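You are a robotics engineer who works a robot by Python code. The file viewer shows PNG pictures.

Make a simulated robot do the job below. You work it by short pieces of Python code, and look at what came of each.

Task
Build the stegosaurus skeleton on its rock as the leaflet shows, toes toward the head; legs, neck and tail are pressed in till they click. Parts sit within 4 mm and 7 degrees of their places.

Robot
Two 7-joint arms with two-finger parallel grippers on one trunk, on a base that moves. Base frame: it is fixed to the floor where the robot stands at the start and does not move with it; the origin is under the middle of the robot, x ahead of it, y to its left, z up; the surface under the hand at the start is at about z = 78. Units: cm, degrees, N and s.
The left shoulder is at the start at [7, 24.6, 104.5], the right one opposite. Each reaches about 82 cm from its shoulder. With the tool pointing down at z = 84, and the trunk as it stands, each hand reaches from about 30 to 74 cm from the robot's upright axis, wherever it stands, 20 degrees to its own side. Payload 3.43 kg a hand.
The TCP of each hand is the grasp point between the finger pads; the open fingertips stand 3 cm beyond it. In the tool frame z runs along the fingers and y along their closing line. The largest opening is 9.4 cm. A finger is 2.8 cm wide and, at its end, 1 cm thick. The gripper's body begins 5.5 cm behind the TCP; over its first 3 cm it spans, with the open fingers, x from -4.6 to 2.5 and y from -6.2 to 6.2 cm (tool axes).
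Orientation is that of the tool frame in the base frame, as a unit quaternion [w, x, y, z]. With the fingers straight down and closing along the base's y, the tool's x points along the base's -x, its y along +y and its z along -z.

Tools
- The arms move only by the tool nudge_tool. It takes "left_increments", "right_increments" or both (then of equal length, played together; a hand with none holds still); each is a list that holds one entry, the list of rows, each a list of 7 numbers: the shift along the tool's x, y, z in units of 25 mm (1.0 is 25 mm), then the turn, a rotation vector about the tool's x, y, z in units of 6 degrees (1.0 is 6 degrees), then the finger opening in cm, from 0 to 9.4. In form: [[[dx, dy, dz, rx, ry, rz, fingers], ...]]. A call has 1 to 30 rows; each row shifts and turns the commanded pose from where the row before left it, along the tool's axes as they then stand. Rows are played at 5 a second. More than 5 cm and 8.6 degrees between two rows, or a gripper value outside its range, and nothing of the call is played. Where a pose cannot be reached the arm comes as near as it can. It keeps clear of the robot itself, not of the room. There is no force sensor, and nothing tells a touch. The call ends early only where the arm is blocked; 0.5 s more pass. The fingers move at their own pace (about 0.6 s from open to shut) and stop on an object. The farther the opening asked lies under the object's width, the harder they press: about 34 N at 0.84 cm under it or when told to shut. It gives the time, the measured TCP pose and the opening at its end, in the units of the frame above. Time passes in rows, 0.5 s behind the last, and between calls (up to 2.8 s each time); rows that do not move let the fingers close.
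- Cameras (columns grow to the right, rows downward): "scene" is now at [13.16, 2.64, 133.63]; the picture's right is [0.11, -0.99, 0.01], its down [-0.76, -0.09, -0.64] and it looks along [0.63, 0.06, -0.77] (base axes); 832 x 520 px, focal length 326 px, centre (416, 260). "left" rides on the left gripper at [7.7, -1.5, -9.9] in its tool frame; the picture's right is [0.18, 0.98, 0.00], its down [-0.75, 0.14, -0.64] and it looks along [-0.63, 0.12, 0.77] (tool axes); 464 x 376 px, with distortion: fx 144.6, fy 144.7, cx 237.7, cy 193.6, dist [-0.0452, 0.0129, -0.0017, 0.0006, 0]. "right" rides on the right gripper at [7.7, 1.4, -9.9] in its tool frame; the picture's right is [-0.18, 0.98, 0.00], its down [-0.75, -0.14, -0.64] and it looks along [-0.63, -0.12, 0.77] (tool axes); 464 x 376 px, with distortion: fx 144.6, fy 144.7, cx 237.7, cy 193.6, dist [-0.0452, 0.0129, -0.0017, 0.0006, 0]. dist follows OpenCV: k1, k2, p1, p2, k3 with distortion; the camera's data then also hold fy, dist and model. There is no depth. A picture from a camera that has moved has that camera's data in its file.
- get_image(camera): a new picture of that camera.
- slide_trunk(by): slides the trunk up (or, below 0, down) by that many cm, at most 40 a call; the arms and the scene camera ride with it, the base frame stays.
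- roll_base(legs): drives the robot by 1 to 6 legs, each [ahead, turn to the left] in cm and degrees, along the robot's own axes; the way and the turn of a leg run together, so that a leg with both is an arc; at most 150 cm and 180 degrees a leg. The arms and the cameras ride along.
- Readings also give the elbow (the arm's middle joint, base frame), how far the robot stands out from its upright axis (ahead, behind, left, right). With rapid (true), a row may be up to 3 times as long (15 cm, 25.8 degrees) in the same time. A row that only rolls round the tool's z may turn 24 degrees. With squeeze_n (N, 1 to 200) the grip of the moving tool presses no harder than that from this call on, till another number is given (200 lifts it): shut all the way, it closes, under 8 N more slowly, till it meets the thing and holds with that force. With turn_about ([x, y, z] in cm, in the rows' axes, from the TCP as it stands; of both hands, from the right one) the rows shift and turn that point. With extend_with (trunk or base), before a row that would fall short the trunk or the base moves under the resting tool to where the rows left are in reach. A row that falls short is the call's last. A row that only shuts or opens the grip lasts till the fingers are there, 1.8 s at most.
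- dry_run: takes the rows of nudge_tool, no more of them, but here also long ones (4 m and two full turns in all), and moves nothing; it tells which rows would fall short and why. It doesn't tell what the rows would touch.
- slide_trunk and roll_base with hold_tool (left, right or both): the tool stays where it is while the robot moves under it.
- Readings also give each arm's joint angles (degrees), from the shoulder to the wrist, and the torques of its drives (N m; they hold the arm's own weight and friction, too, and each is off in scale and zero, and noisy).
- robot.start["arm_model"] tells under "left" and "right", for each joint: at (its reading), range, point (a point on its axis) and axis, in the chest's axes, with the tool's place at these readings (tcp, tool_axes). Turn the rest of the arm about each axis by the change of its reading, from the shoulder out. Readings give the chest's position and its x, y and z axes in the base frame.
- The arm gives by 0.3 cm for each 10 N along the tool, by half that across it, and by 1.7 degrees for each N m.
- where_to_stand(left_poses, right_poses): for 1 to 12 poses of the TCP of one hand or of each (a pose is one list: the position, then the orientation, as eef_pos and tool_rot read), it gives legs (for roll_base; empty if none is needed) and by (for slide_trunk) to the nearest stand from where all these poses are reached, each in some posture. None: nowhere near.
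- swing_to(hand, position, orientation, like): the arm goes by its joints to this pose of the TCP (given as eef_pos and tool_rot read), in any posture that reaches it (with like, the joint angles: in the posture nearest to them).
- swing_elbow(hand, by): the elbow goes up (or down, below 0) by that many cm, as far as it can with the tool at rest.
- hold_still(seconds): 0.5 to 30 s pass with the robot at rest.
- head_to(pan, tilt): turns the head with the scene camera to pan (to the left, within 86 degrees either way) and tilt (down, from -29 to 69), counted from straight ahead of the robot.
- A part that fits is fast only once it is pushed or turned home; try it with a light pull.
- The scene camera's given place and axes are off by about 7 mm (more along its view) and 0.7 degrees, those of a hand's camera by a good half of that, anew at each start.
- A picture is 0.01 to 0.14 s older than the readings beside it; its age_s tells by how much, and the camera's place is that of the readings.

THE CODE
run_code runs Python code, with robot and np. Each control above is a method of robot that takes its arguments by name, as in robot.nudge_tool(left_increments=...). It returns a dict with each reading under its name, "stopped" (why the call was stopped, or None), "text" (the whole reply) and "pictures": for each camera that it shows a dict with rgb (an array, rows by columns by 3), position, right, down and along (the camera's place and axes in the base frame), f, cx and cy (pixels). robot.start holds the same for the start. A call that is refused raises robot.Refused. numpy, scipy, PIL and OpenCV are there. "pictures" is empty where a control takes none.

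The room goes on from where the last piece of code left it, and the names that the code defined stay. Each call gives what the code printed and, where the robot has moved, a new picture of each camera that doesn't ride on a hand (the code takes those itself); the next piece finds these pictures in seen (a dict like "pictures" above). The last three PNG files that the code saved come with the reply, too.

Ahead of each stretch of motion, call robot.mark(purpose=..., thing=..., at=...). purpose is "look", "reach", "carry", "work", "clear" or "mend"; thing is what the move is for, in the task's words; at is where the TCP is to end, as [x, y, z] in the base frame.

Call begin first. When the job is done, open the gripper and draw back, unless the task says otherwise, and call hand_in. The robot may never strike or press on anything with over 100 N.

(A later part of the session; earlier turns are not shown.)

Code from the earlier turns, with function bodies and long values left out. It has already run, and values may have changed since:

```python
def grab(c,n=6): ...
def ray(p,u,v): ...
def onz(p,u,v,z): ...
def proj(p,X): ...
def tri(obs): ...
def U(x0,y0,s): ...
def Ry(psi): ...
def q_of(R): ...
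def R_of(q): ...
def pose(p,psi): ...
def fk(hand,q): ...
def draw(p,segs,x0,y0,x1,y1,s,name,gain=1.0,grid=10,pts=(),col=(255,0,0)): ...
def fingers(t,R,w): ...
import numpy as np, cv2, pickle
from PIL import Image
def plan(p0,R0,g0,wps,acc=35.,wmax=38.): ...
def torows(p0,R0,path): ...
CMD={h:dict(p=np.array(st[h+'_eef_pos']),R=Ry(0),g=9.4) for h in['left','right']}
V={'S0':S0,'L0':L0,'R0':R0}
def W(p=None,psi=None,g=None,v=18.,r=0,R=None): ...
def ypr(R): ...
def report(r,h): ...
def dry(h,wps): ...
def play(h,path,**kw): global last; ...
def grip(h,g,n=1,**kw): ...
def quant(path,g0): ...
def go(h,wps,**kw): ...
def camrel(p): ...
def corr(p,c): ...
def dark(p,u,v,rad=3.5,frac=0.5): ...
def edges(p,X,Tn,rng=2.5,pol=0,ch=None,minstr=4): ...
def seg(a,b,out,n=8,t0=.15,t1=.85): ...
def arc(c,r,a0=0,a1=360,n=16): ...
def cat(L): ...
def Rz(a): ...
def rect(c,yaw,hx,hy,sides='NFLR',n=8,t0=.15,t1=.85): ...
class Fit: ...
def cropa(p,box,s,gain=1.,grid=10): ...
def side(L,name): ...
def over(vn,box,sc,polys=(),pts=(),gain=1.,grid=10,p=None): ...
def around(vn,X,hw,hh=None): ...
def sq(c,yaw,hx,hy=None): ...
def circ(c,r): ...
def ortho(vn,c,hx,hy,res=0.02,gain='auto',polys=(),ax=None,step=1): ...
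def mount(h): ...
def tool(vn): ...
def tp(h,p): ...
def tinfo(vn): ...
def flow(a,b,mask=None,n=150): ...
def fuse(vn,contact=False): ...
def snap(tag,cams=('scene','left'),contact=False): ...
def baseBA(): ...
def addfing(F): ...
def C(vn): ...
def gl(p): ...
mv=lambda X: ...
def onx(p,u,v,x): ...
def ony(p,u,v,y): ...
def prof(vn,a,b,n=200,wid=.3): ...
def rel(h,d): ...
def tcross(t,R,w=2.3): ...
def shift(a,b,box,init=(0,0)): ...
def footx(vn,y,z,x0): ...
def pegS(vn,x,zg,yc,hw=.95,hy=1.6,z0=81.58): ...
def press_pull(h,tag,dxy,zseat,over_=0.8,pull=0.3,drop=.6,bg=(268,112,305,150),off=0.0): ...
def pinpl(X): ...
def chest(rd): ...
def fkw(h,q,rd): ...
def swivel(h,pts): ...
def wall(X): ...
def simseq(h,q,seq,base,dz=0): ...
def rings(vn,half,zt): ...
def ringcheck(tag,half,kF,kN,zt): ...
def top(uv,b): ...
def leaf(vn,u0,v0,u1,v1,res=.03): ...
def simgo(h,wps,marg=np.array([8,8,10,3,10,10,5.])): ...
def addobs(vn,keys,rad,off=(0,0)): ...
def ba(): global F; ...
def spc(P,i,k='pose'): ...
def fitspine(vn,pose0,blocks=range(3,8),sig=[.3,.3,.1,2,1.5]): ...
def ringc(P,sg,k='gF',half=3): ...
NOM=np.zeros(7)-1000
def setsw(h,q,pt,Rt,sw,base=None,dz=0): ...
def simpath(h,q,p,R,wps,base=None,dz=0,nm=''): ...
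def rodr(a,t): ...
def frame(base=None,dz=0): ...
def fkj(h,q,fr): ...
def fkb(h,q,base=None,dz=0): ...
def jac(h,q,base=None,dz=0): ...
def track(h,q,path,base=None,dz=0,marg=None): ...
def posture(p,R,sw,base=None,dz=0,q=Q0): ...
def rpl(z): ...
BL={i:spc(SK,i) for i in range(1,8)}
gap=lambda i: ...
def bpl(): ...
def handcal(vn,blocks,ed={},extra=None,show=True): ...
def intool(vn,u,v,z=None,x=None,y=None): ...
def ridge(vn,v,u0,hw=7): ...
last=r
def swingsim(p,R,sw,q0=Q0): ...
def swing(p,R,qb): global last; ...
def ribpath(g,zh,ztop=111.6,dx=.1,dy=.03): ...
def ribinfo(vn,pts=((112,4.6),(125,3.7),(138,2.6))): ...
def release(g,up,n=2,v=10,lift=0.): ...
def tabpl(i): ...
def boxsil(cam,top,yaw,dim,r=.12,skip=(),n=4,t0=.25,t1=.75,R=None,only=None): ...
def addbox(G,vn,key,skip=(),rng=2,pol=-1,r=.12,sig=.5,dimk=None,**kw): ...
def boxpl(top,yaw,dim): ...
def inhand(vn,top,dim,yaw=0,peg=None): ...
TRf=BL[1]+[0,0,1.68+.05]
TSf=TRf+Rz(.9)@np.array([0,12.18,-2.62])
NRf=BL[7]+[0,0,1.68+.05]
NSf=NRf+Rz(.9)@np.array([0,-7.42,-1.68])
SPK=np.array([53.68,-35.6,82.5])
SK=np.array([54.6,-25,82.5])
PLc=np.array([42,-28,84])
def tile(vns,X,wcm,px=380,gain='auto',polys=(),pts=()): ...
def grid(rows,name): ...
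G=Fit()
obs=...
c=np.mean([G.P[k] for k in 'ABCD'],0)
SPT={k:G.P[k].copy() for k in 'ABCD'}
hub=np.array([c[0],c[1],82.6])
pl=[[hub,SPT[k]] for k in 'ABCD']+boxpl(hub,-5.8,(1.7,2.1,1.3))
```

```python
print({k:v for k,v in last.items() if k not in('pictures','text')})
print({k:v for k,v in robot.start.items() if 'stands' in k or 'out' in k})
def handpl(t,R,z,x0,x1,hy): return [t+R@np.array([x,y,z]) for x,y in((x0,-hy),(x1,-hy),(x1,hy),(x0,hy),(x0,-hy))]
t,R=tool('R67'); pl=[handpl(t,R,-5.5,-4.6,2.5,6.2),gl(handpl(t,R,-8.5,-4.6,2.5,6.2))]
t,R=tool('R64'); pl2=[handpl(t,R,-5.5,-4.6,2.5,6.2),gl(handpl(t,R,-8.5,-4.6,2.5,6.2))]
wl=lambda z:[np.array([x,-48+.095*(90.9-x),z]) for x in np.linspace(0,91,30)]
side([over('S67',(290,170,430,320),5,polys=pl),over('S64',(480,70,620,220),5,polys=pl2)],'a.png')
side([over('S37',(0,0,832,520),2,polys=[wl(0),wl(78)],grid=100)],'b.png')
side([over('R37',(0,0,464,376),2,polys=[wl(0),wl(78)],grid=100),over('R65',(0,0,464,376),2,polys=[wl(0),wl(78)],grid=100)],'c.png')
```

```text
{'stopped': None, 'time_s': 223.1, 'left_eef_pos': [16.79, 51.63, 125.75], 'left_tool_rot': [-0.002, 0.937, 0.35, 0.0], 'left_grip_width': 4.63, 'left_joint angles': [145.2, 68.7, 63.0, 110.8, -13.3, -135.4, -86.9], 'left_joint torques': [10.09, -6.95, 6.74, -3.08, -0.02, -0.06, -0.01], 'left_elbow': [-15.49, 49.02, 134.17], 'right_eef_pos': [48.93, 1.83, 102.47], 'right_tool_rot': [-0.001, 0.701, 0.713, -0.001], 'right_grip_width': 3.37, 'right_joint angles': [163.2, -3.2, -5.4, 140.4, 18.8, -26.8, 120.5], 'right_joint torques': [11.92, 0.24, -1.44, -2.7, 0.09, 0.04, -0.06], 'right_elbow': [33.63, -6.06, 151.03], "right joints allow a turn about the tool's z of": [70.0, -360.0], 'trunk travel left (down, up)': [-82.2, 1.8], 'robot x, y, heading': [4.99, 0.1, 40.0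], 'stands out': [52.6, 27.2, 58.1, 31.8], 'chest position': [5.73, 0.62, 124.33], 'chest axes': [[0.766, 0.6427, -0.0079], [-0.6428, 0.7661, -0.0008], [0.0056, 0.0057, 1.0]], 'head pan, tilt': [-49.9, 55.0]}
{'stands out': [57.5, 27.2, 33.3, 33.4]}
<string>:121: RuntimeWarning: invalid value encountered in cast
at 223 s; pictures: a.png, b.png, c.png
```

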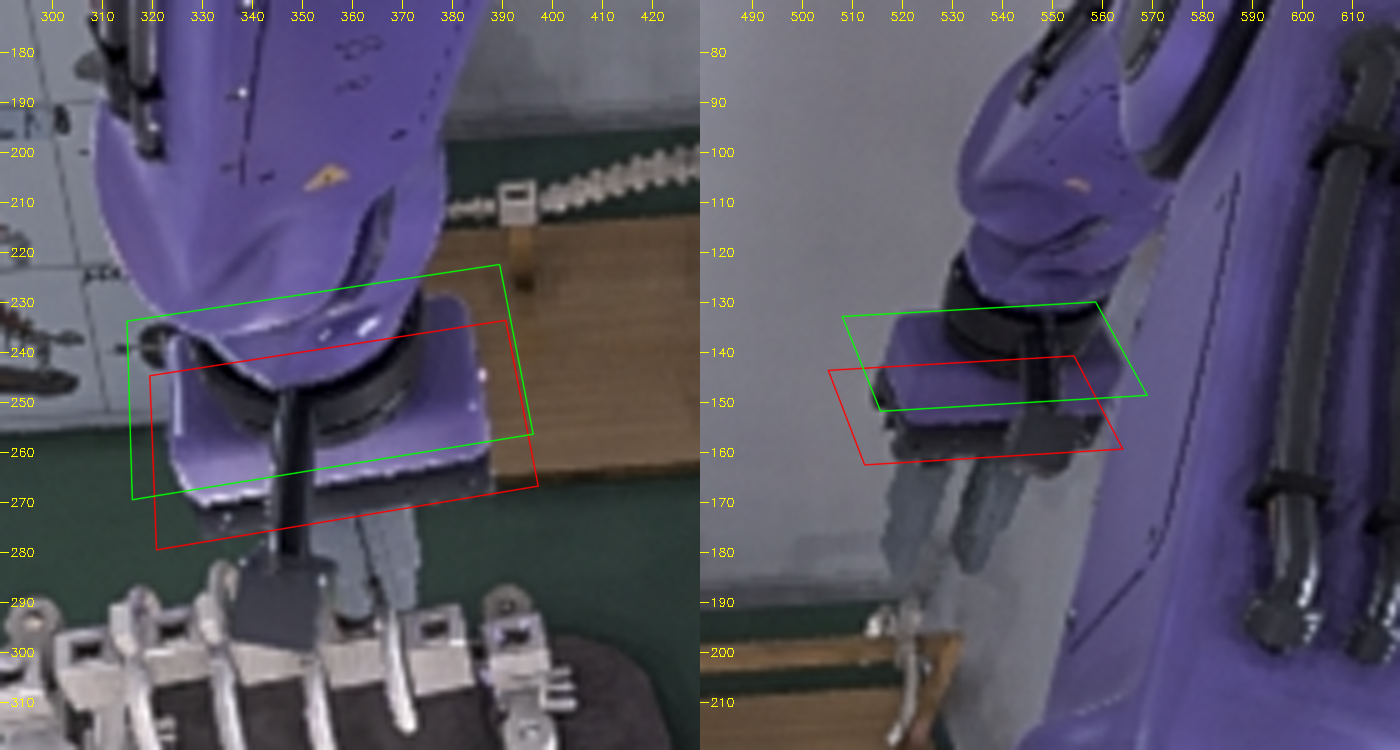

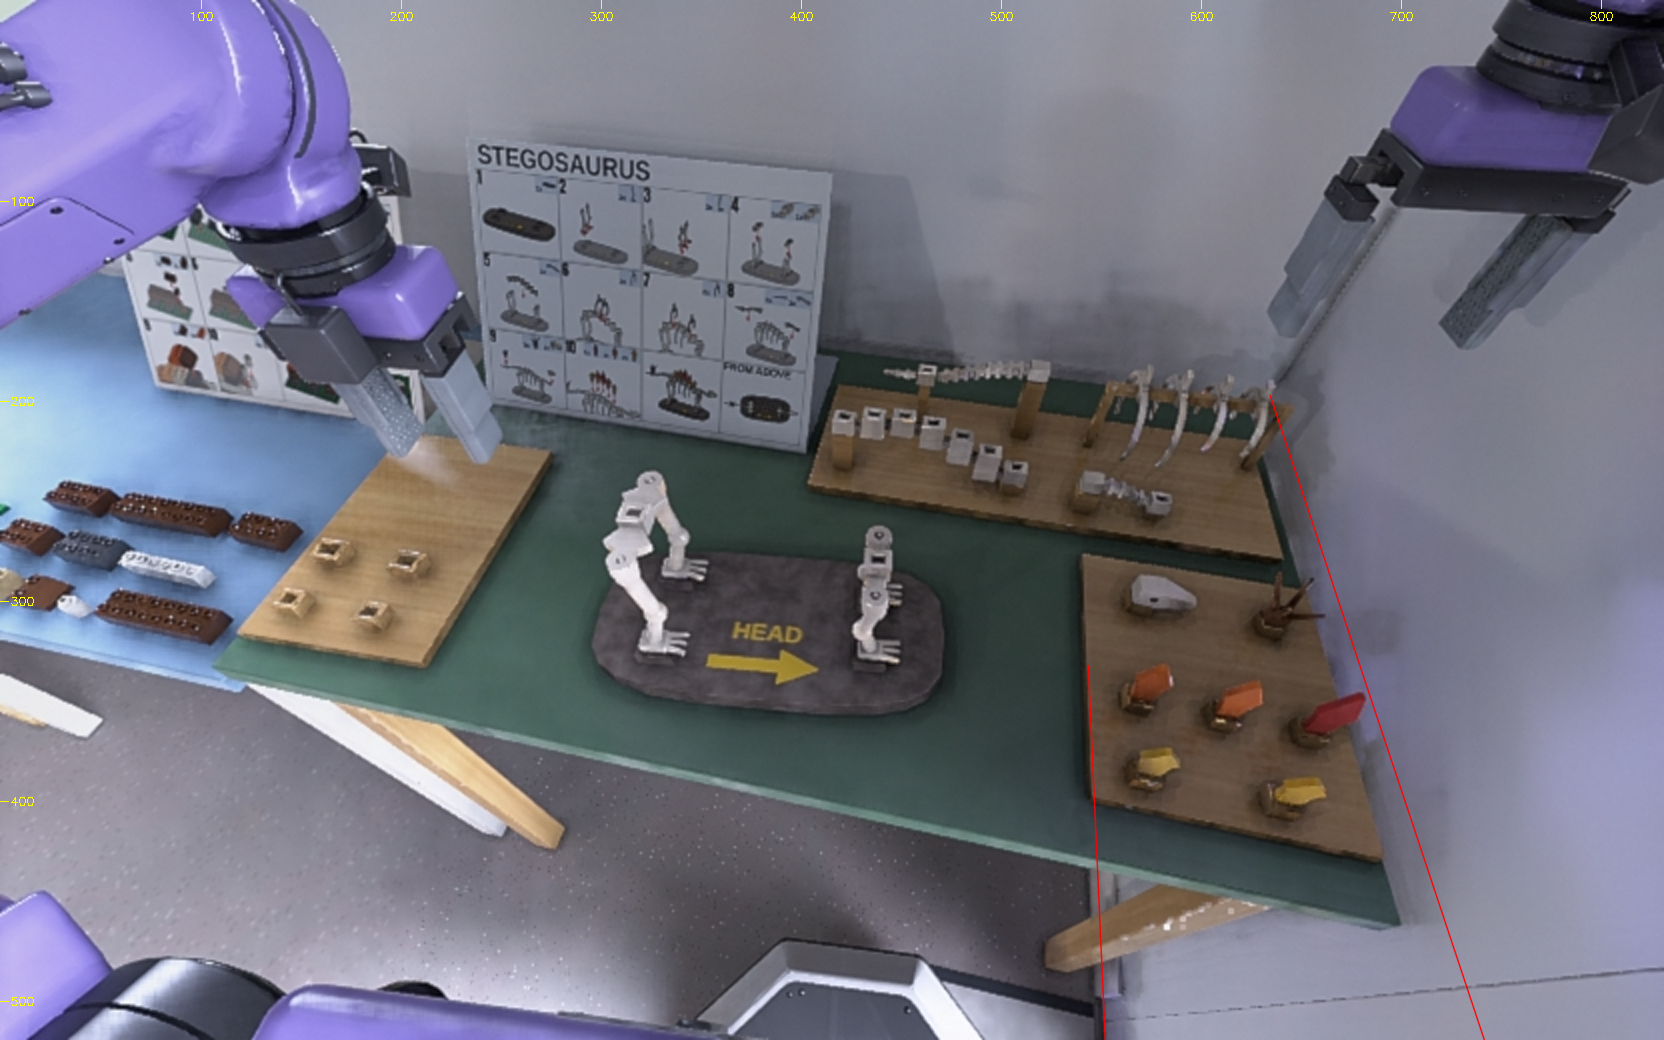

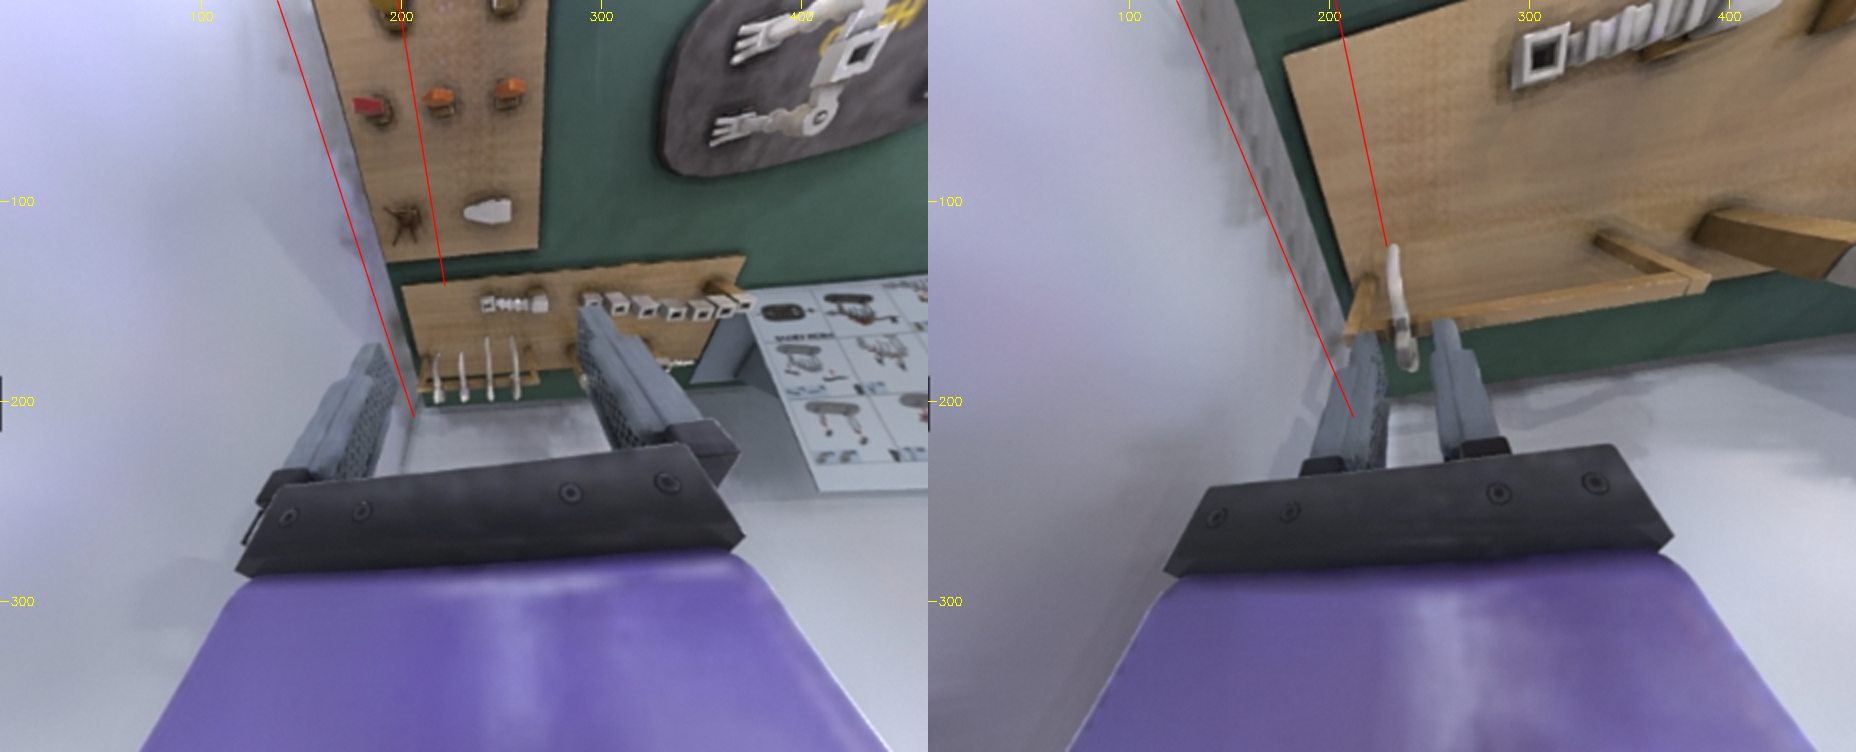

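```python
SPc=np.array([53.82,-35.98,85.1])
ITEMS=[('spk',(53.82,-35.98,85.8),-5.8,TSf+[0,0,5.0],.9),('skull',(54.65,-23.7,84.3),-95.8,NSf+[0,0,3.5],-89.1),
('ye2',(37.3,-31.69,85.8),-95.8,BL[6]+[0,0,5.0],-89.1),('or2',(43.95,-28.8,87.0),-95.8,BL[5]+[0,0,6.2],-89.1),('red',(43.21,-35.49,88.3),-95.8,BL[4]+[0,0,7.5],-89.1),('or1',(44.69,-21.97,87.0),-95.8,BL[3]+[0,0,6.2],-89.1),('ye1',(38.36,-21.29,85.8),-95.8,BL[2]+[0,0,5.0],-89.1)]
def simall(base,dz=0,sw=0):
    print('base',base,'dz',dz)
    for nm,pk,a,pl_,b in ITEMS:
        pk=np.array(pk); q=posture(pk+[0,0,5],Ry(a),sw,base,dz,q=np.array([140,35,-25,100,0,-30,5 if abs(a)<45 else 95.]))
        wps=[W(pk,v=6),W(pk+[0,0,2.5],v=5),W(pk+[0,0,10],v=12,r=4),W((53,min(pl_[1]-8,5) if nm!='skull' else -13,pl_[2]+5),v=18,r=8),W(pl_+[0,0,5],b,r=2),W(pl_,v=6)]
        path=plan(pk+[0,0,5],Ry(a),4,wps); Q=np.array(track('right',q,path,base,dz,marg=NOM)); P_=[fkb('right',x,base,dz)[2] for x in Q]; d=[np.linalg.norm(x[5]-x[1]) for x in P_]
        print('  %-6s'%nm,'q0',Q[0].round(0),'q1',Q[-1].round(0),'j1max %.0f j2min %.0f |j6|min %.0f j7max %.0f j4max %.0f'%(Q[:,0].max(),Q[:,1].min(),np.abs(Q[:,5]).min(),np.abs(Q[:,6]).max(),Q[:,3].max()),'d %.1f-%.1f'%(min(d),max(d)),'wall %.1f'%min(wall(x[3:5]).min() for x in P_))
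simall((-12,1,0)); simall((-12,1,-8)); simall((-16,2,-5))
```

```text
base (-12, 1, 0) dz 0
  spk    q0 [152.  54. -56.  92.   9. -34. -16.] q1 [120. -20.  -6.  61.  37. -70.  64.] j1max 158 j2min -20 |j6|min 31 j7max 66 j4max 115 d 38.5-56.9 wall 12.6
  skull  q0 [139.  44. -38. 101.   6. -26.  87.] q1 [147.  13. -24. 122.  14. -26. 102.] j1max 155 j2min 10 |j6|min 22 j7max 104 j4max 123 d 35.0-46.1 wall 22.1
  ye2    q0 [170.  45. -76. 128.   2.  -7.  57.] q1 [145.  -3. -15. 116.  31. -38. 110.] j1max 172 j2min -5 |j6|min 2 j7max 113 j4max 135 d 29.6-38.6 wall 11.5
  or2    q0 [160.  42. -61. 121.   4. -15.  71.] q1 [148.  -6. -12. 112.  30. -44. 118.] j1max 165 j2min -7 |j6|min 10 j7max 121 j4max 128 d 32.9-39.8 wall 16.1
  red    q0 [169.  44. -74. 116.   5. -22.  63.] q1 [149. -11. -12. 108.  36. -51. 122.] j1max 171 j2min -11 |j6|min 17 j7max 125 j4max 128 d 33.0-41.8 wall 11.1
  or1    q0 [152.  36. -48. 126.   3. -12.  82.] q1 [146.  -9.  -7. 104.  31. -51. 129.] j1max 160 j2min -10 |j6|min 6 j7max 132 j4max 130 d 32.0-43.5 wall 22.1
  ye1    q0 [154.  37. -51. 136.  -9.   1.  85.] q1 [141.  -8.  -3.  98.  25. -51. 136.] j1max 164 j2min -8 |j6|min 1 j7max 139 j4max 141 d 26.8-45.5 wall 21.5
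base (-12, 1, -8) dz 0
  spk    q0 [139.  47. -40.  91.   9. -35. -11.] q1 [110. -25.  -3.  41.  35. -80.  72.] j1max 148 j2min -25 |j6|min 32 j7max 73 j4max 110 d 40.8-60.5 wall 12.2
  skull  q0 [131.  35. -26.  98.   7. -28.  92.] q1 [143.   8. -14. 116.  14. -30. 107.] j1max 151 j2min 6 |j6|min 25 j7max 109 j4max 117 d 37.8-47.4 wall 21.7
  ye2    q0 [157.  41. -56. 128.   0.  -7.  66.] q1 [142.  -8.  -7. 108.  30. -42. 116.] j1max 163 j2min -9 |j6|min 2 j7max 118 j4max 134 d 30.3-41.8 wall 11.5
  or2    q0 [150.  36. -44. 120.   4. -16.  77.] q1 [144. -10.  -5. 104.  30. -48. 123.] j1max 157 j2min -10 |j6|min 11 j7max 126 j4max 125 d 34.3-43.2 wall 15.8
  red    q0 [157.  40. -56. 116.   5. -22.  68.] q1 [145. -15.  -5.  99.  35. -55. 126.] j1max 162 j2min -15 |j6|min 17 j7max 129 j4max 125 d 34.5-45.2 wall 10.6
  or1    q0 [144.  29. -33. 123.   3. -14.  88.] q1 [142. -13.  -0.  94.  29. -56. 134.] j1max 154 j2min -13 |j6|min 9 j7max 137 j4max 127 d 33.6-47.0 wall 21.9
  ye1    q0 [145.  30. -35. 134.  -7.  -1.  91.] q1 [137. -13.   3.  88.  25. -56. 140.] j1max 157 j2min -13 |j6|min 0 j7max 142 j4max 138 d 28.3-49.0 wall 21.7
base (-16, 2, -5) dz 0
  spk    q0 [137.  52. -40.  80.  11. -42. -10.] q1 [108. -19.  -6.  39.  35. -82.  69.] j1max 146 j2min -19 |j6|min 39 j7max 70 j4max 102 d 43.8-60.8 wall 13.0
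  skull  q0 [129.  41. -27.  88.   9. -35.  92.] q1 [141.  13. -19. 110.  14. -34. 105.] j1max 148 j2min 11 |j6|min 32 j7max 108 j4max 111 d 40.4-50.6 wall 22.2
  ye2    q0 [158.  44. -59. 121.   3. -13.  66.] q1 [139.  -2. -13. 103.  28. -44. 114.] j1max 163 j2min -3 |j6|min 8 j7max 116 j4max 126 d 33.9-43.9 wall 12.5
  or2    q0 [150.  40. -47. 112.   5. -22.  78.] q1 [141.  -5. -10. 100.  28. -50. 121.] j1max 157 j2min -5 |j6|min 18 j7max 124 j4max 117 d 37.8-45.1 wall 16.6
  red    q0 [157.  44. -59. 107.   7. -28.  70.] q1 [142.  -9. -10.  96.  33. -57. 125.] j1max 162 j2min -9 |j6|min 23 j7max 127 j4max 117 d 38.0-46.6 wall 11.5
  or1    q0 [144.  34. -37. 115.   5. -20.  87.] q1 [139.  -8.  -6.  91.  28. -57. 132.] j1max 153 j2min -8 |j6|min 15 j7max 134 j4max 119 d 36.9-48.2 wall 22.3
  ye1    q0 [147.  34. -39. 127.   2.  -8.  83.] q1 [134. -11.  -5.  85.  30. -58. 135.] j1max 156 j2min -11 |j6|min 2 j7max 137 j4max 131 d 31.5-50.1 wall 21.9
at 223 s; pictures: none, as the robot has not moved
```

```python
robot.mark(purpose='reach',thing='tail spikes',at=[53.82,-35.98,85.8])
r=robot.roll_base(legs=[[0,-46],[-14,0],[0,41]]); last=r; print(r['stopped'],r['robot x, y, heading'],r['right_eef_pos'],r['right_tool_rot'],r['right_joint angles'],r['stands out'],r['chest position'],r['time_s'])
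if r['stopped']: print(r['text'])
for h in ('left','right'):
    CMD[h]['p']=np.array(r[h+'_eef_pos']); CMD[h]['R']=R_of(r[h+'_tool_rot'])
snap(84,('scene','right'))
pl=[sq(BL[i],.9,.914,1.167) for i in (2,3,4,5,6)]+[sq(TRf,.9,.85,1.07),sq(TSf,.9,.8,1.05),sq(NRf,.9,.85,1.07),sq(NSf,.9,.75,1.0)]
side([over('S84',around('S84',BL[3],130,50),6,polys=pl)],'a.png')
side([over('R84',(0,0,464,376),3,polys=pl,grid=50)],'b.png')
```

```text
None [-8.83, 1.52, 35.5] [34.43, -0.16, 102.76] [0.003, 0.729, 0.684, 0.0] [162.6, -2.7, -6.2, 139.6, 18.6, -27.1, 119.9] [52.1, 27.2, 59.0, 31.2] [-9.26, 2.61, 124.27] 229.2
R84 fused [ 34.411  -0.157 102.701] [-93.66  -0.21  -0.24] meas-cmd-off [-0.029  0.005 -0.088] w 3.37
at 229 s; pictures: scene, a.png, b.png
```

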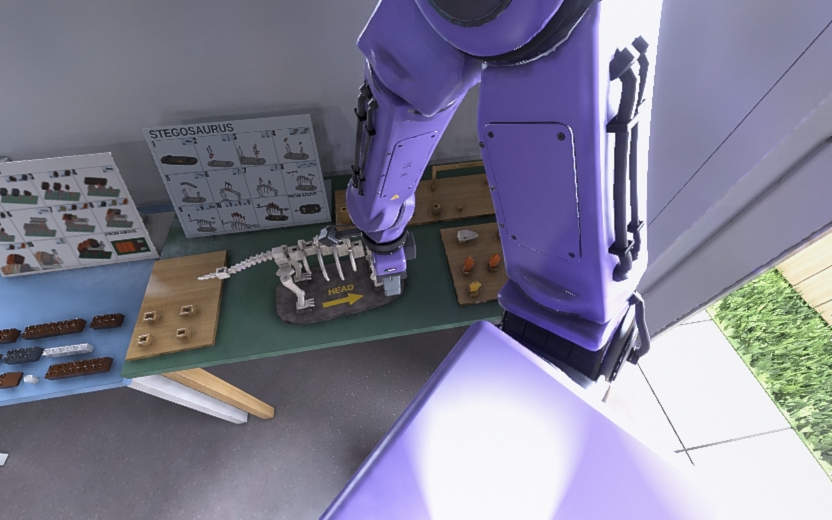

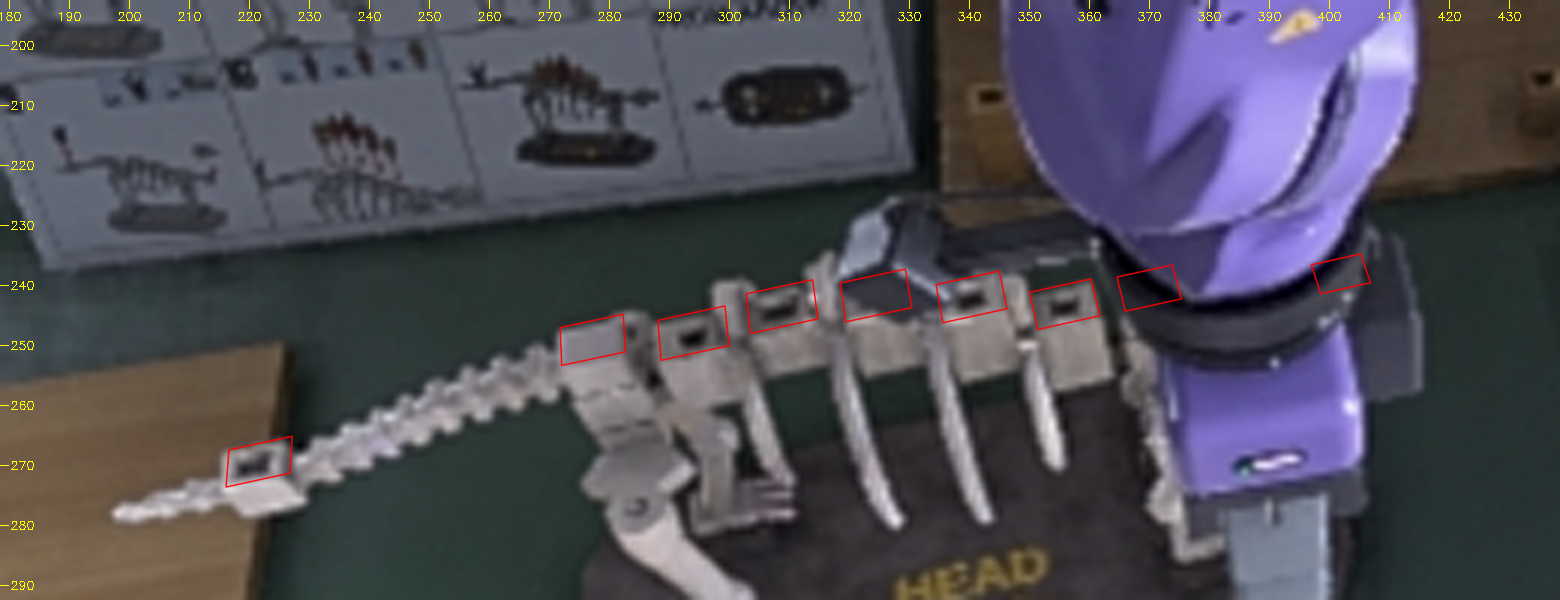

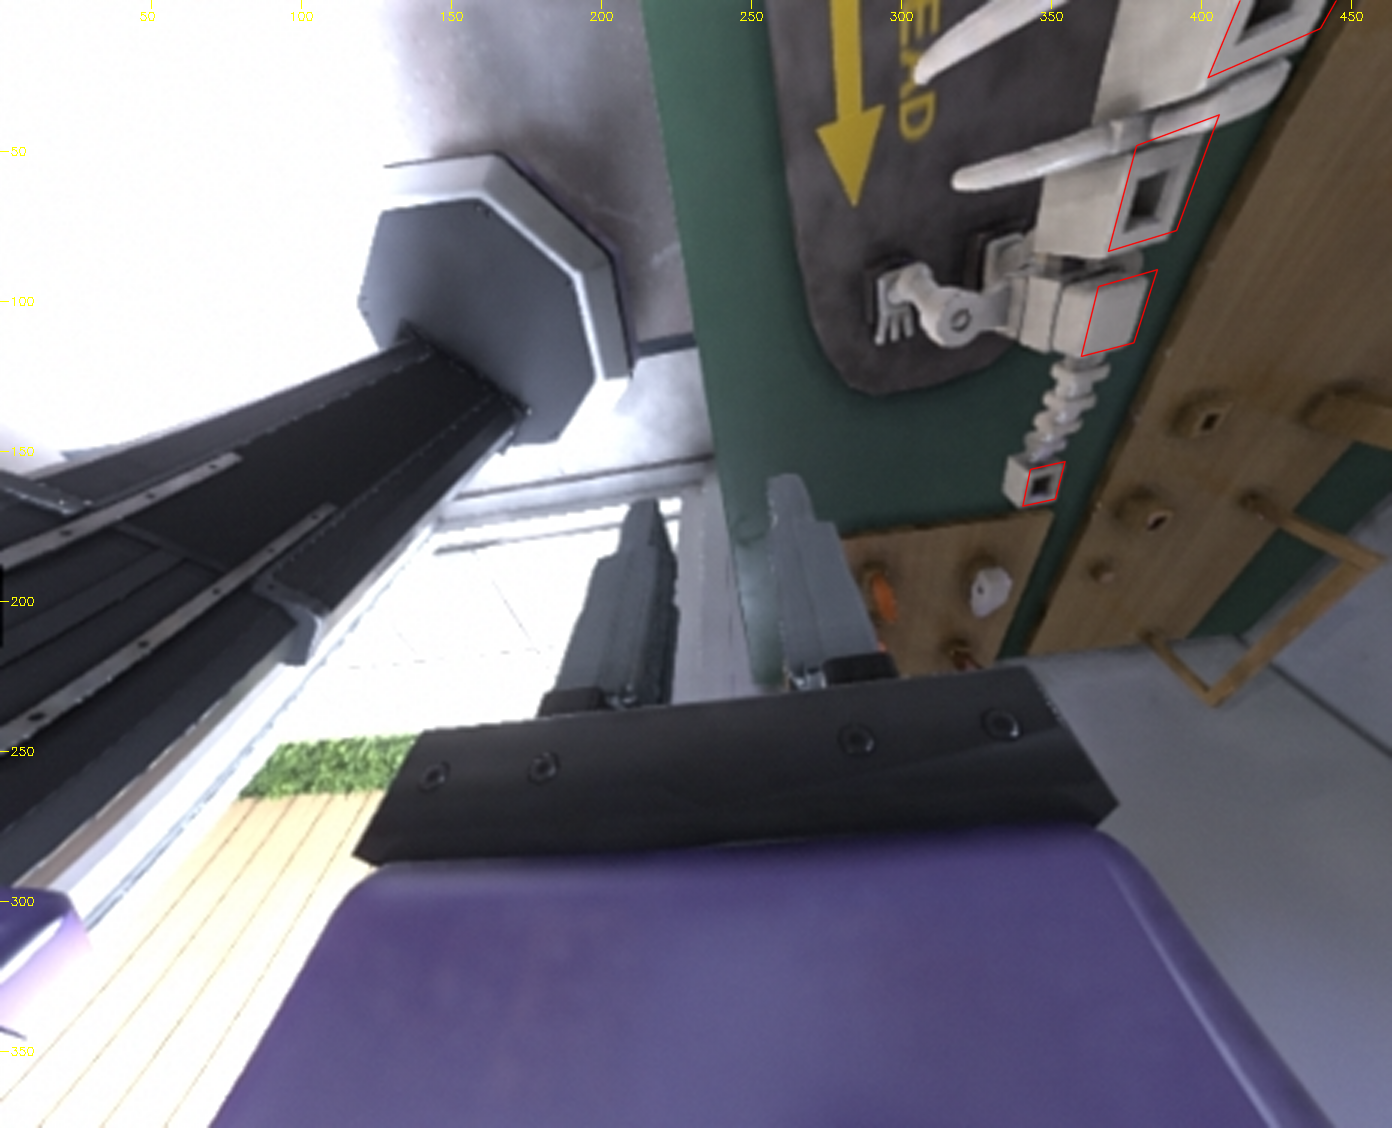

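```python
HS=SPc+[0,0,6.0]
qb=swingsim(HS,Ry(-5.8),-2,q0=np.array([140,35,-25,100,0,-30,5.]))
q,p_,R_=simpath('right',qb,HS,Ry(-5.8),[W(SPc+[0,0,.7],v=6)],nm='down')
q,p_,R_=simpath('right',q,p_,R_,[W(SPc+[0,0,3],v=4),W(SPc+[0,0,12],v=12,r=6),W((58,5,104),v=20,r=14),W((58,26,106),v=20,r=8),W(TSf+[0,0,9.5],.9,v=16,r=1.6),W(TSf+[0,0,7.5],v=6)],nm='carry')
q,p_,R_=simpath('right',q,p_,R_,[W(TSf+[0,0,5],v=6)],nm='seat')
```

```text
from [162.6  -2.7  -6.2 139.6  18.6 -27.1 119.9] to [138.  51. -43.  83.  14. -41. -13.]
   [ 34.6  -0.1 102.6] [-94.  -0.  -0.] elbow [ 19.  -6. 151.] wall 35.4 42.6
   [ 38.9   0.3 102.8] [-82.   4.  -0.] elbow [ 23.  -8. 150.] wall 33.5 43.3
   [ 43.4  -1.  102.6] [-70.   8.  -1.] elbow [ 25. -10. 149.] wall 31.5 42.5
   [ 47.6  -3.8 101.8] [-59.  10.  -1.] elbow [ 28. -13. 148.] wall 29.4 40.1
   [ 51.3  -8.1 100.3] [-49.  10.  -2.] elbow [ 30. -15. 146.] wall 27.1 36.1
   [ 53.9 -13.8  98.3] [-38.   9.  -3.] elbow [ 32. -18. 143.] wall 24.8 30.7
   [ 55.4 -20.5  95.9] [-28.   7.  -3.] elbow [ 34. -20. 141.] wall 21.7 24.1
   [ 55.4 -28.   93.4] [-17.   4.  -2.] elbow [ 34. -23. 138.] wall 15.3 16.6
   [ 53.8 -36.   91.1] [-6. -0. -0.] elbow [ 35. -25. 136.] wall 8.5 8.5
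  down   n6 q [127.  56. -33.  78.  12. -38. -13.] j1max 137 j2min 51 |j6|min 38 j7max 13 j4max 83 elb [ 36. -26. 131.] sw -1 d 52.4 wall 13.4
  carry  n30 q [114. -20.  -6.  45.  38. -81.  68.] j1max 146 j2min -20 |j6|min 38 j7max 69 j4max 98 elb [ 26.  10. 132.] sw -14 d 60.7 wall 13.4
  seat   n3 q [111. -20.  -7.  44.  38. -79.  67.] j1max 113 j2min -20 |j6|min 79 j7max 68 j4max 45 elb [ 27.  10. 131.] sw -14 d 60.1 wall 51.5
at 229 s; pictures: none, as the robot has not moved
```

```python
swing(HS,Ry(-5.8),qb); snap(85,('scene','right'))
pl=[[hub,SPT[k]] for k in 'ABCD']
side([over('R85',(190,100,290,200),8,polys=pl,gain='auto'),over('R85',(190,100,290,200),8,gain='auto')],'a.png')
side([over('R85',(0,0,464,376),3,grid=50)],'b.png')
```

```text
right t 232.5 pos [ 53.82 -35.99  91.09] cmd [ 53.82 -35.98  91.1 ] d [ 0.   -0.01 -0.01] yaw,tx,ty [-5.959  0.006  0.114] grip 3.37 stopped None
   q [141.2, 49.1, -44.8, 87.1, 13.1, -38.9, -13.9] tq [10.19, -11.68, -0.85, -3.44, 0.04, 0.1, -0.08]
   elbow [34.73, -26.54, 136.49]
R85 fused [ 53.803 -36.01   91.109] [-5.93  0.04  0.06] meas-cmd-off [-0.025 -0.046  0.013] w 3.37
at 233 s; pictures: scene, a.png, b.png
```

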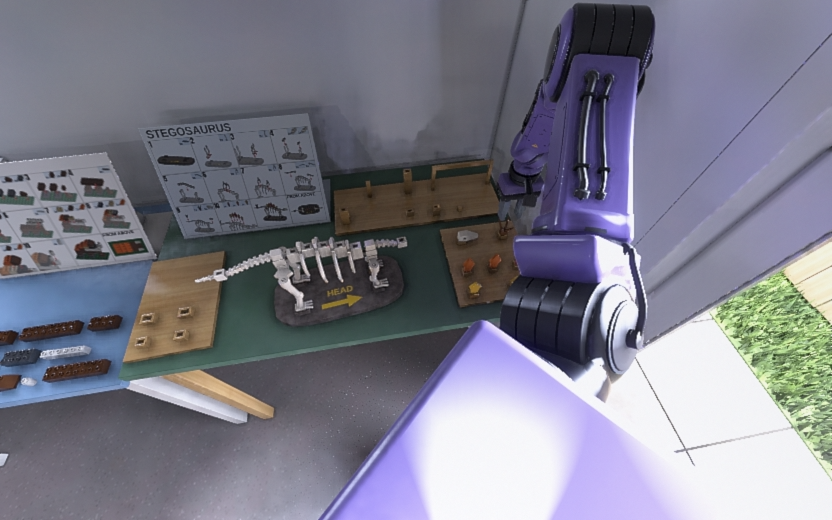

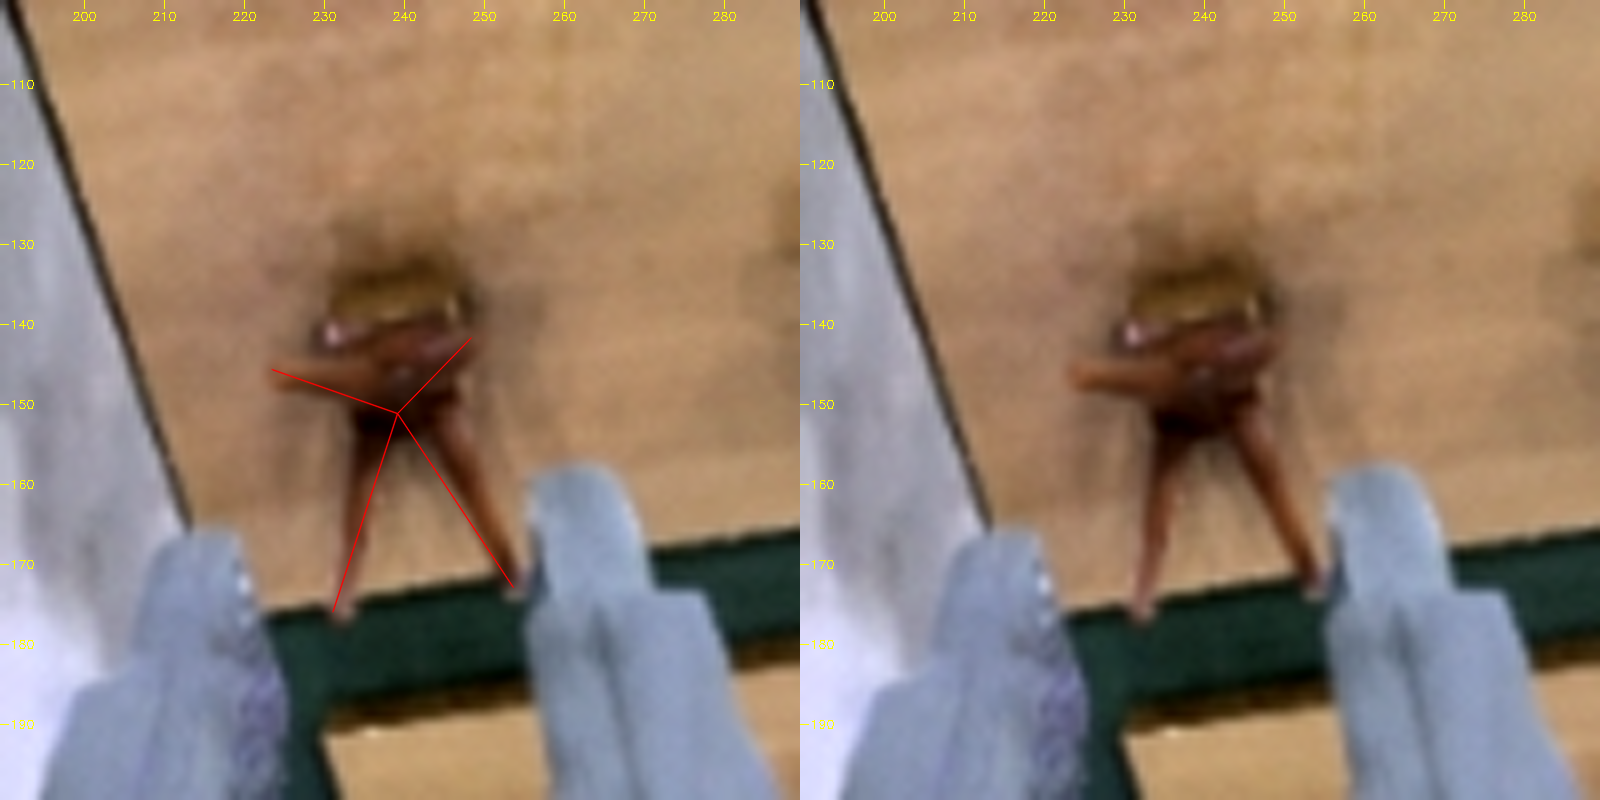

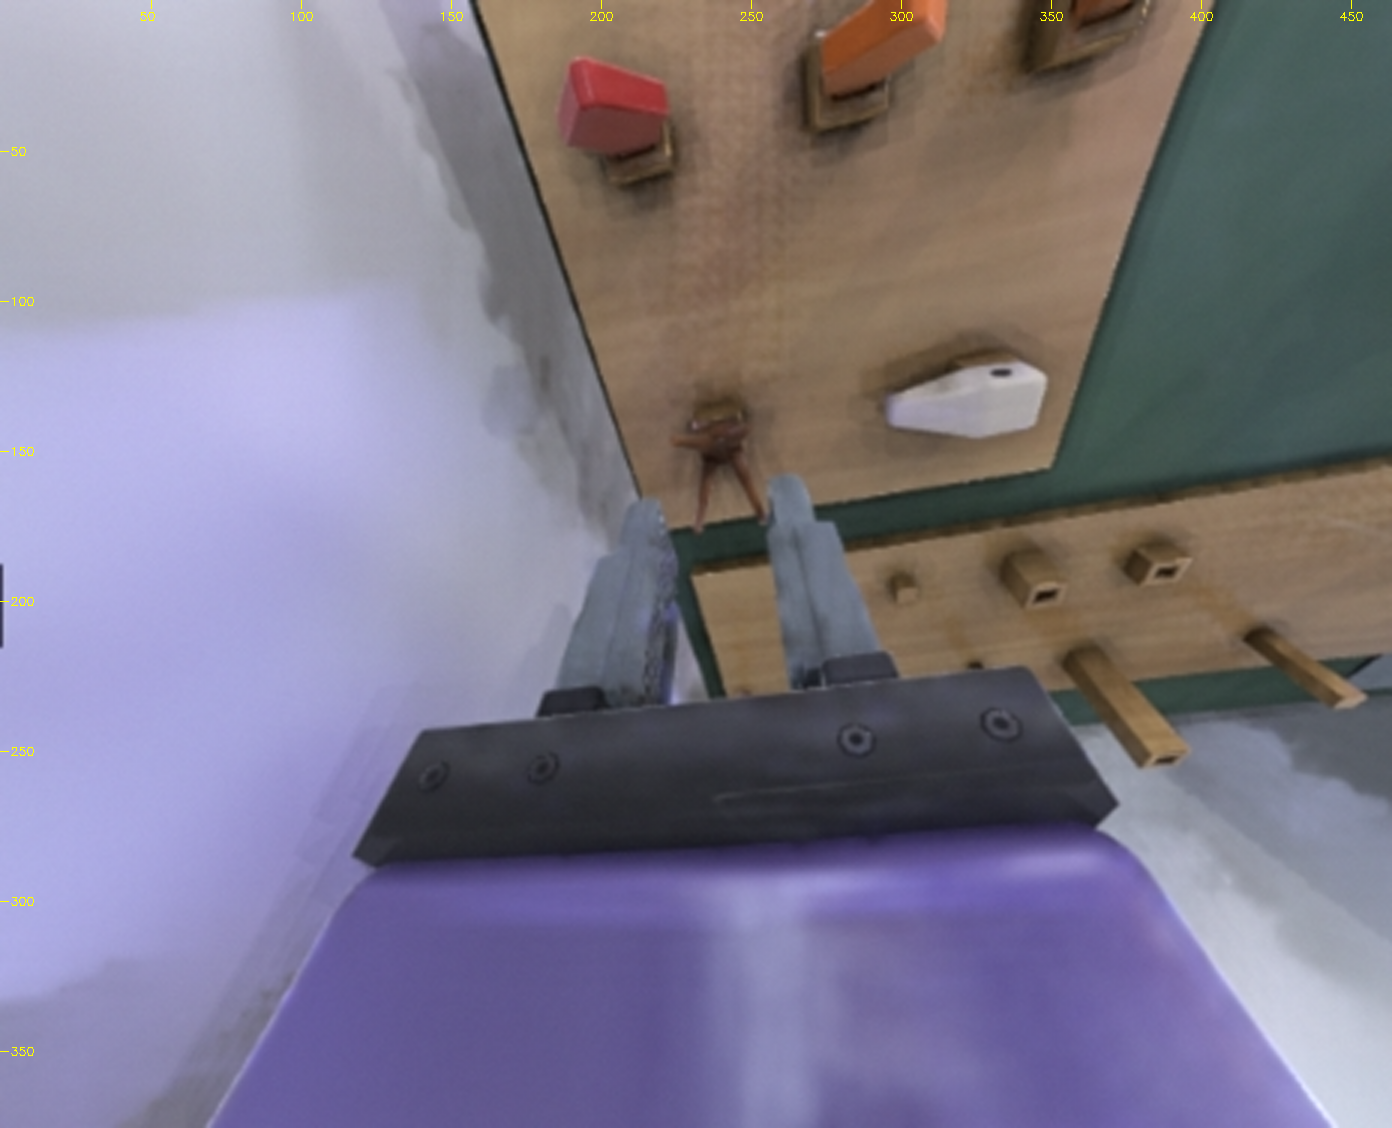

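```python
G=Fit(); G.par('c',[53.82,-35.98,85.1,-5.8],[1,1,1,1.5]); G.par('ab',[2.0,1.38],.2)
sg=dict(A=(1,1),B=(1,-1),C=(-1,-1),D=(-1,1))
def spt(P,k): return P['c'][:3]+Rz(P['c'][3])@np.array([sg[k][0]*P['ab'][0],sg[k][1]*P['ab'][1],0])
obs['R85']=dict(A=(253.9,173.3),B=(232.2,176.3),C=(224,146.5),D=(248.3,142))
for vn,o in obs.items():
    for k,uv in o.items(): G.pt(vn,lambda P,k=k:spt(P,k),*uv,.3 if vn=='R85' else .6)
G.solve(); G.show(thr=1); SPG=G; c=G.P['c']
go('right',[W((c[0],c[1]+.02,89.3),g=4.2,v=6,r=.5),W((c[0],c[1]+.02,85.7),v=6)]); snap(86,('right',))
side([over('R86',(195,125,295,215),8,gain='auto')],'a.png')
t,R=tool('R86')
for k in 'ABCD': print(k,proj(C('R86'),spt(G.P,k))[0].round(1),(R.T@(spt(G.P,k)-t)).round(2))
```

```text
c [ 53.85  -35.952  85.135  -5.45 ] +- [0.03 0.02 0.06 0.41]
ab [1.971 1.354] +- [0.02 0.02]
cost 11.9
right t 234.1 pos [ 53.87 -35.93  85.76] cmd [ 53.85  -35.932  85.7  ] d [0.02  0.002 0.06 ] yaw,tx,ty [-5.96  -0.102  0.235] grip 4.21 stopped None
   q [130.4, 54.9, -35.7, 81.6, 11.1, -35.0, -14.0] tq [11.05, -8.91, -0.68, -2.77, -0.01, 0.15, -0.13]
R86 fused [ 53.798 -35.93   85.71 ] [-5.94 -0.05  0.31] meas-cmd-off [-0.078  0.004  0.015] w 4.21
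A [257.3 203.8] [-2.02  1.35  0.56]
B [229.4 207.7] [-2.04 -1.35  0.57]
C [217.9 173.5] [ 1.9  -1.39  0.59]
D [251.7 167.7] [1.93 1.32 0.58]
at 234 s; pictures: scene, a.png
```

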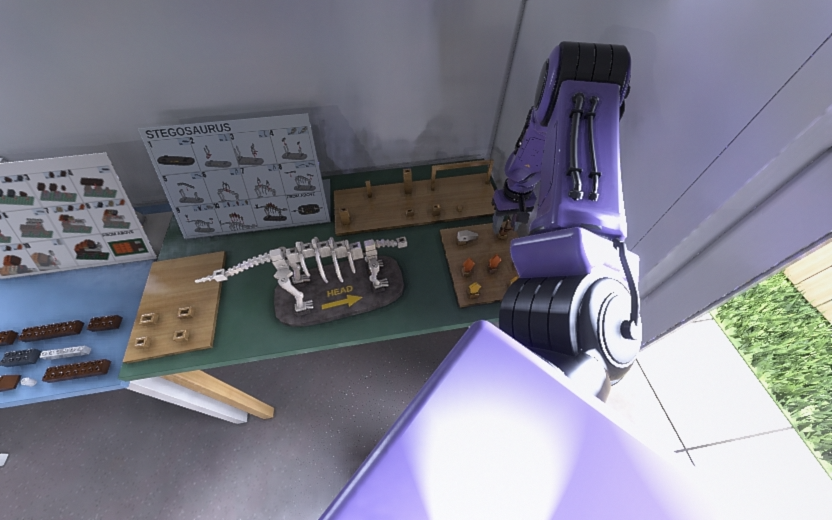

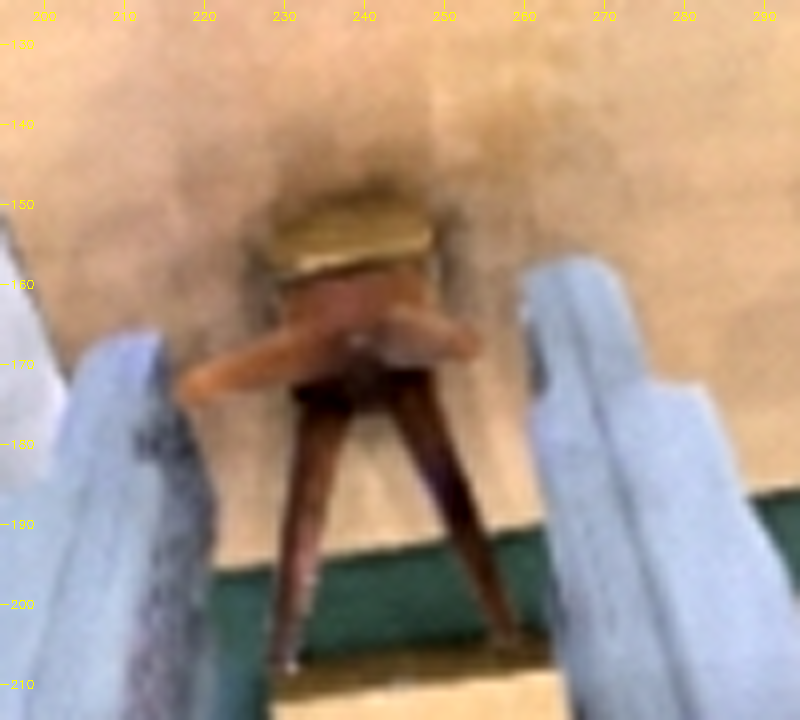

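```python
grip('right',0.0,squeeze_n=20); snap(87,('scene','right'))
side([over(vn,(195,125,295,215),8,gain='auto') for vn in ('R86','R87')],'a.png')
```

```text
right t 234.9 pos [ 53.88 -35.9   85.73] cmd [ 53.85  -35.932  85.7  ] d [0.03  0.032 0.03 ] yaw,tx,ty [-5.845 -0.217  0.24 ] grip 2.69 stopped None
   q [130.1, 54.9, -35.5, 81.5, 11.0, -35.0, -13.8] tq [10.38, -9.75, -0.78, -3.31, 0.08, -0.14, -0.06]
R87 fused [ 53.804 -35.91   85.692] [-5.89 -0.17  0.34] meas-cmd-off [-0.069  0.033 -0.011] w 2.69
at 235 s; pictures: scene, a.png
```

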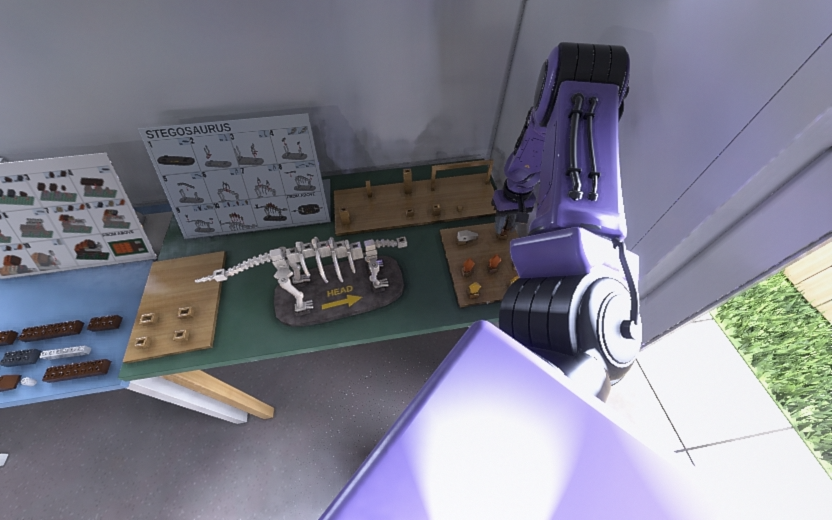

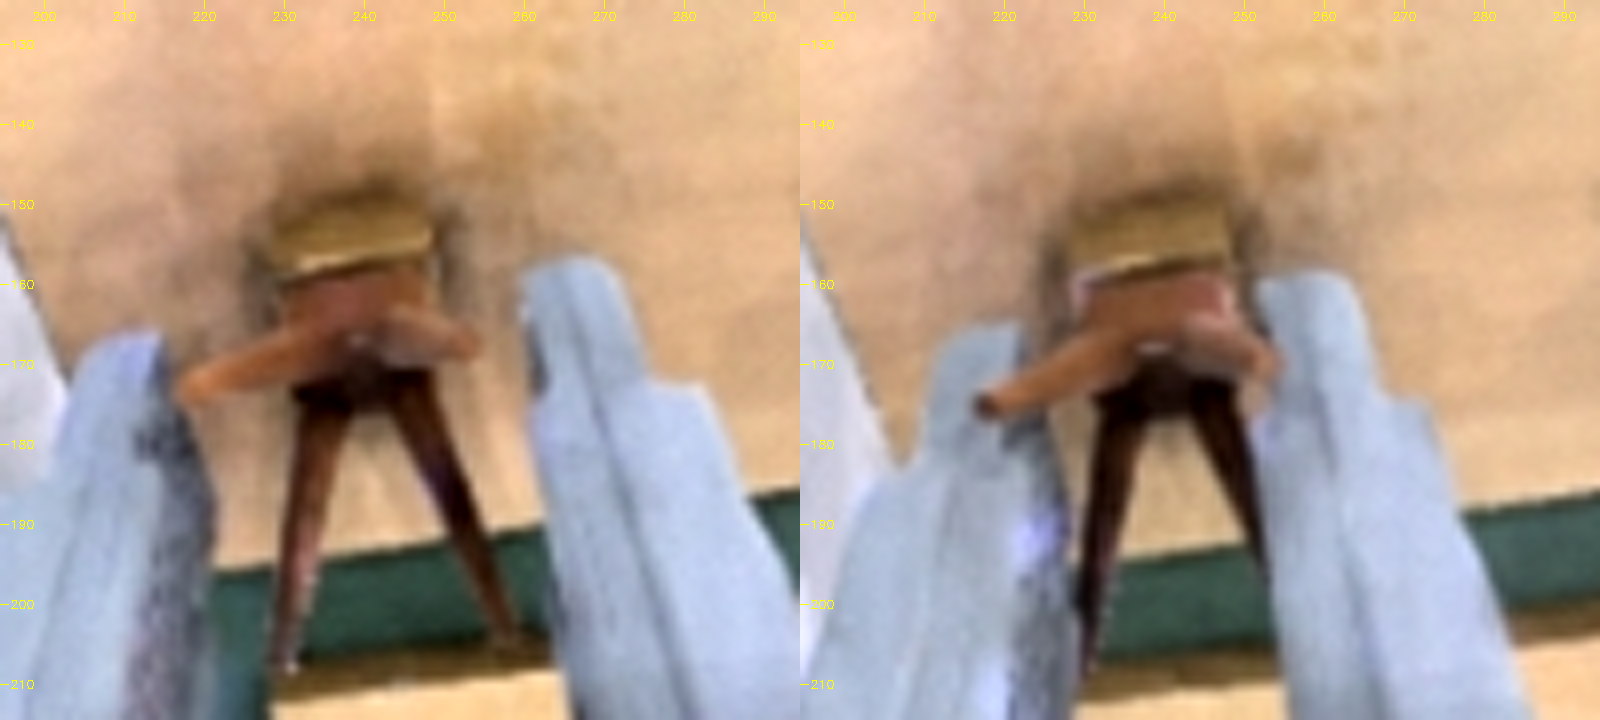

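```python
robot.mark(purpose='carry',thing='tail spikes',at=[float(x) for x in (TSf+[0,0,4.9]).round(2)])
go('right',[W(rel('right',(0,0,3.0)),v=4)]); snap(88,('scene','right'))
side([over(vn,(205,135,275,215),11,gain='auto') for vn in ('R87','R88')],'a.png')
```

```text
right t 236.3 pos [ 53.84 -35.88  88.71] cmd [ 53.85  -35.932  88.7  ] d [-0.01   0.052  0.01 ] yaw,tx,ty [-5.845 -0.217  0.24 ] grip 2.68 stopped None
   q [136.4, 51.6, -40.9, 84.8, 12.1, -37.1, -13.6] tq [11.23, -10.84, -1.25, -3.62, 0.09, -0.01, -0.08]
R88 fused [ 53.826 -35.893  88.675] [-5.83 -0.18  0.31] meas-cmd-off [-0.036  0.059 -0.037] w 2.68
at 236 s; pictures: scene, a.png
```

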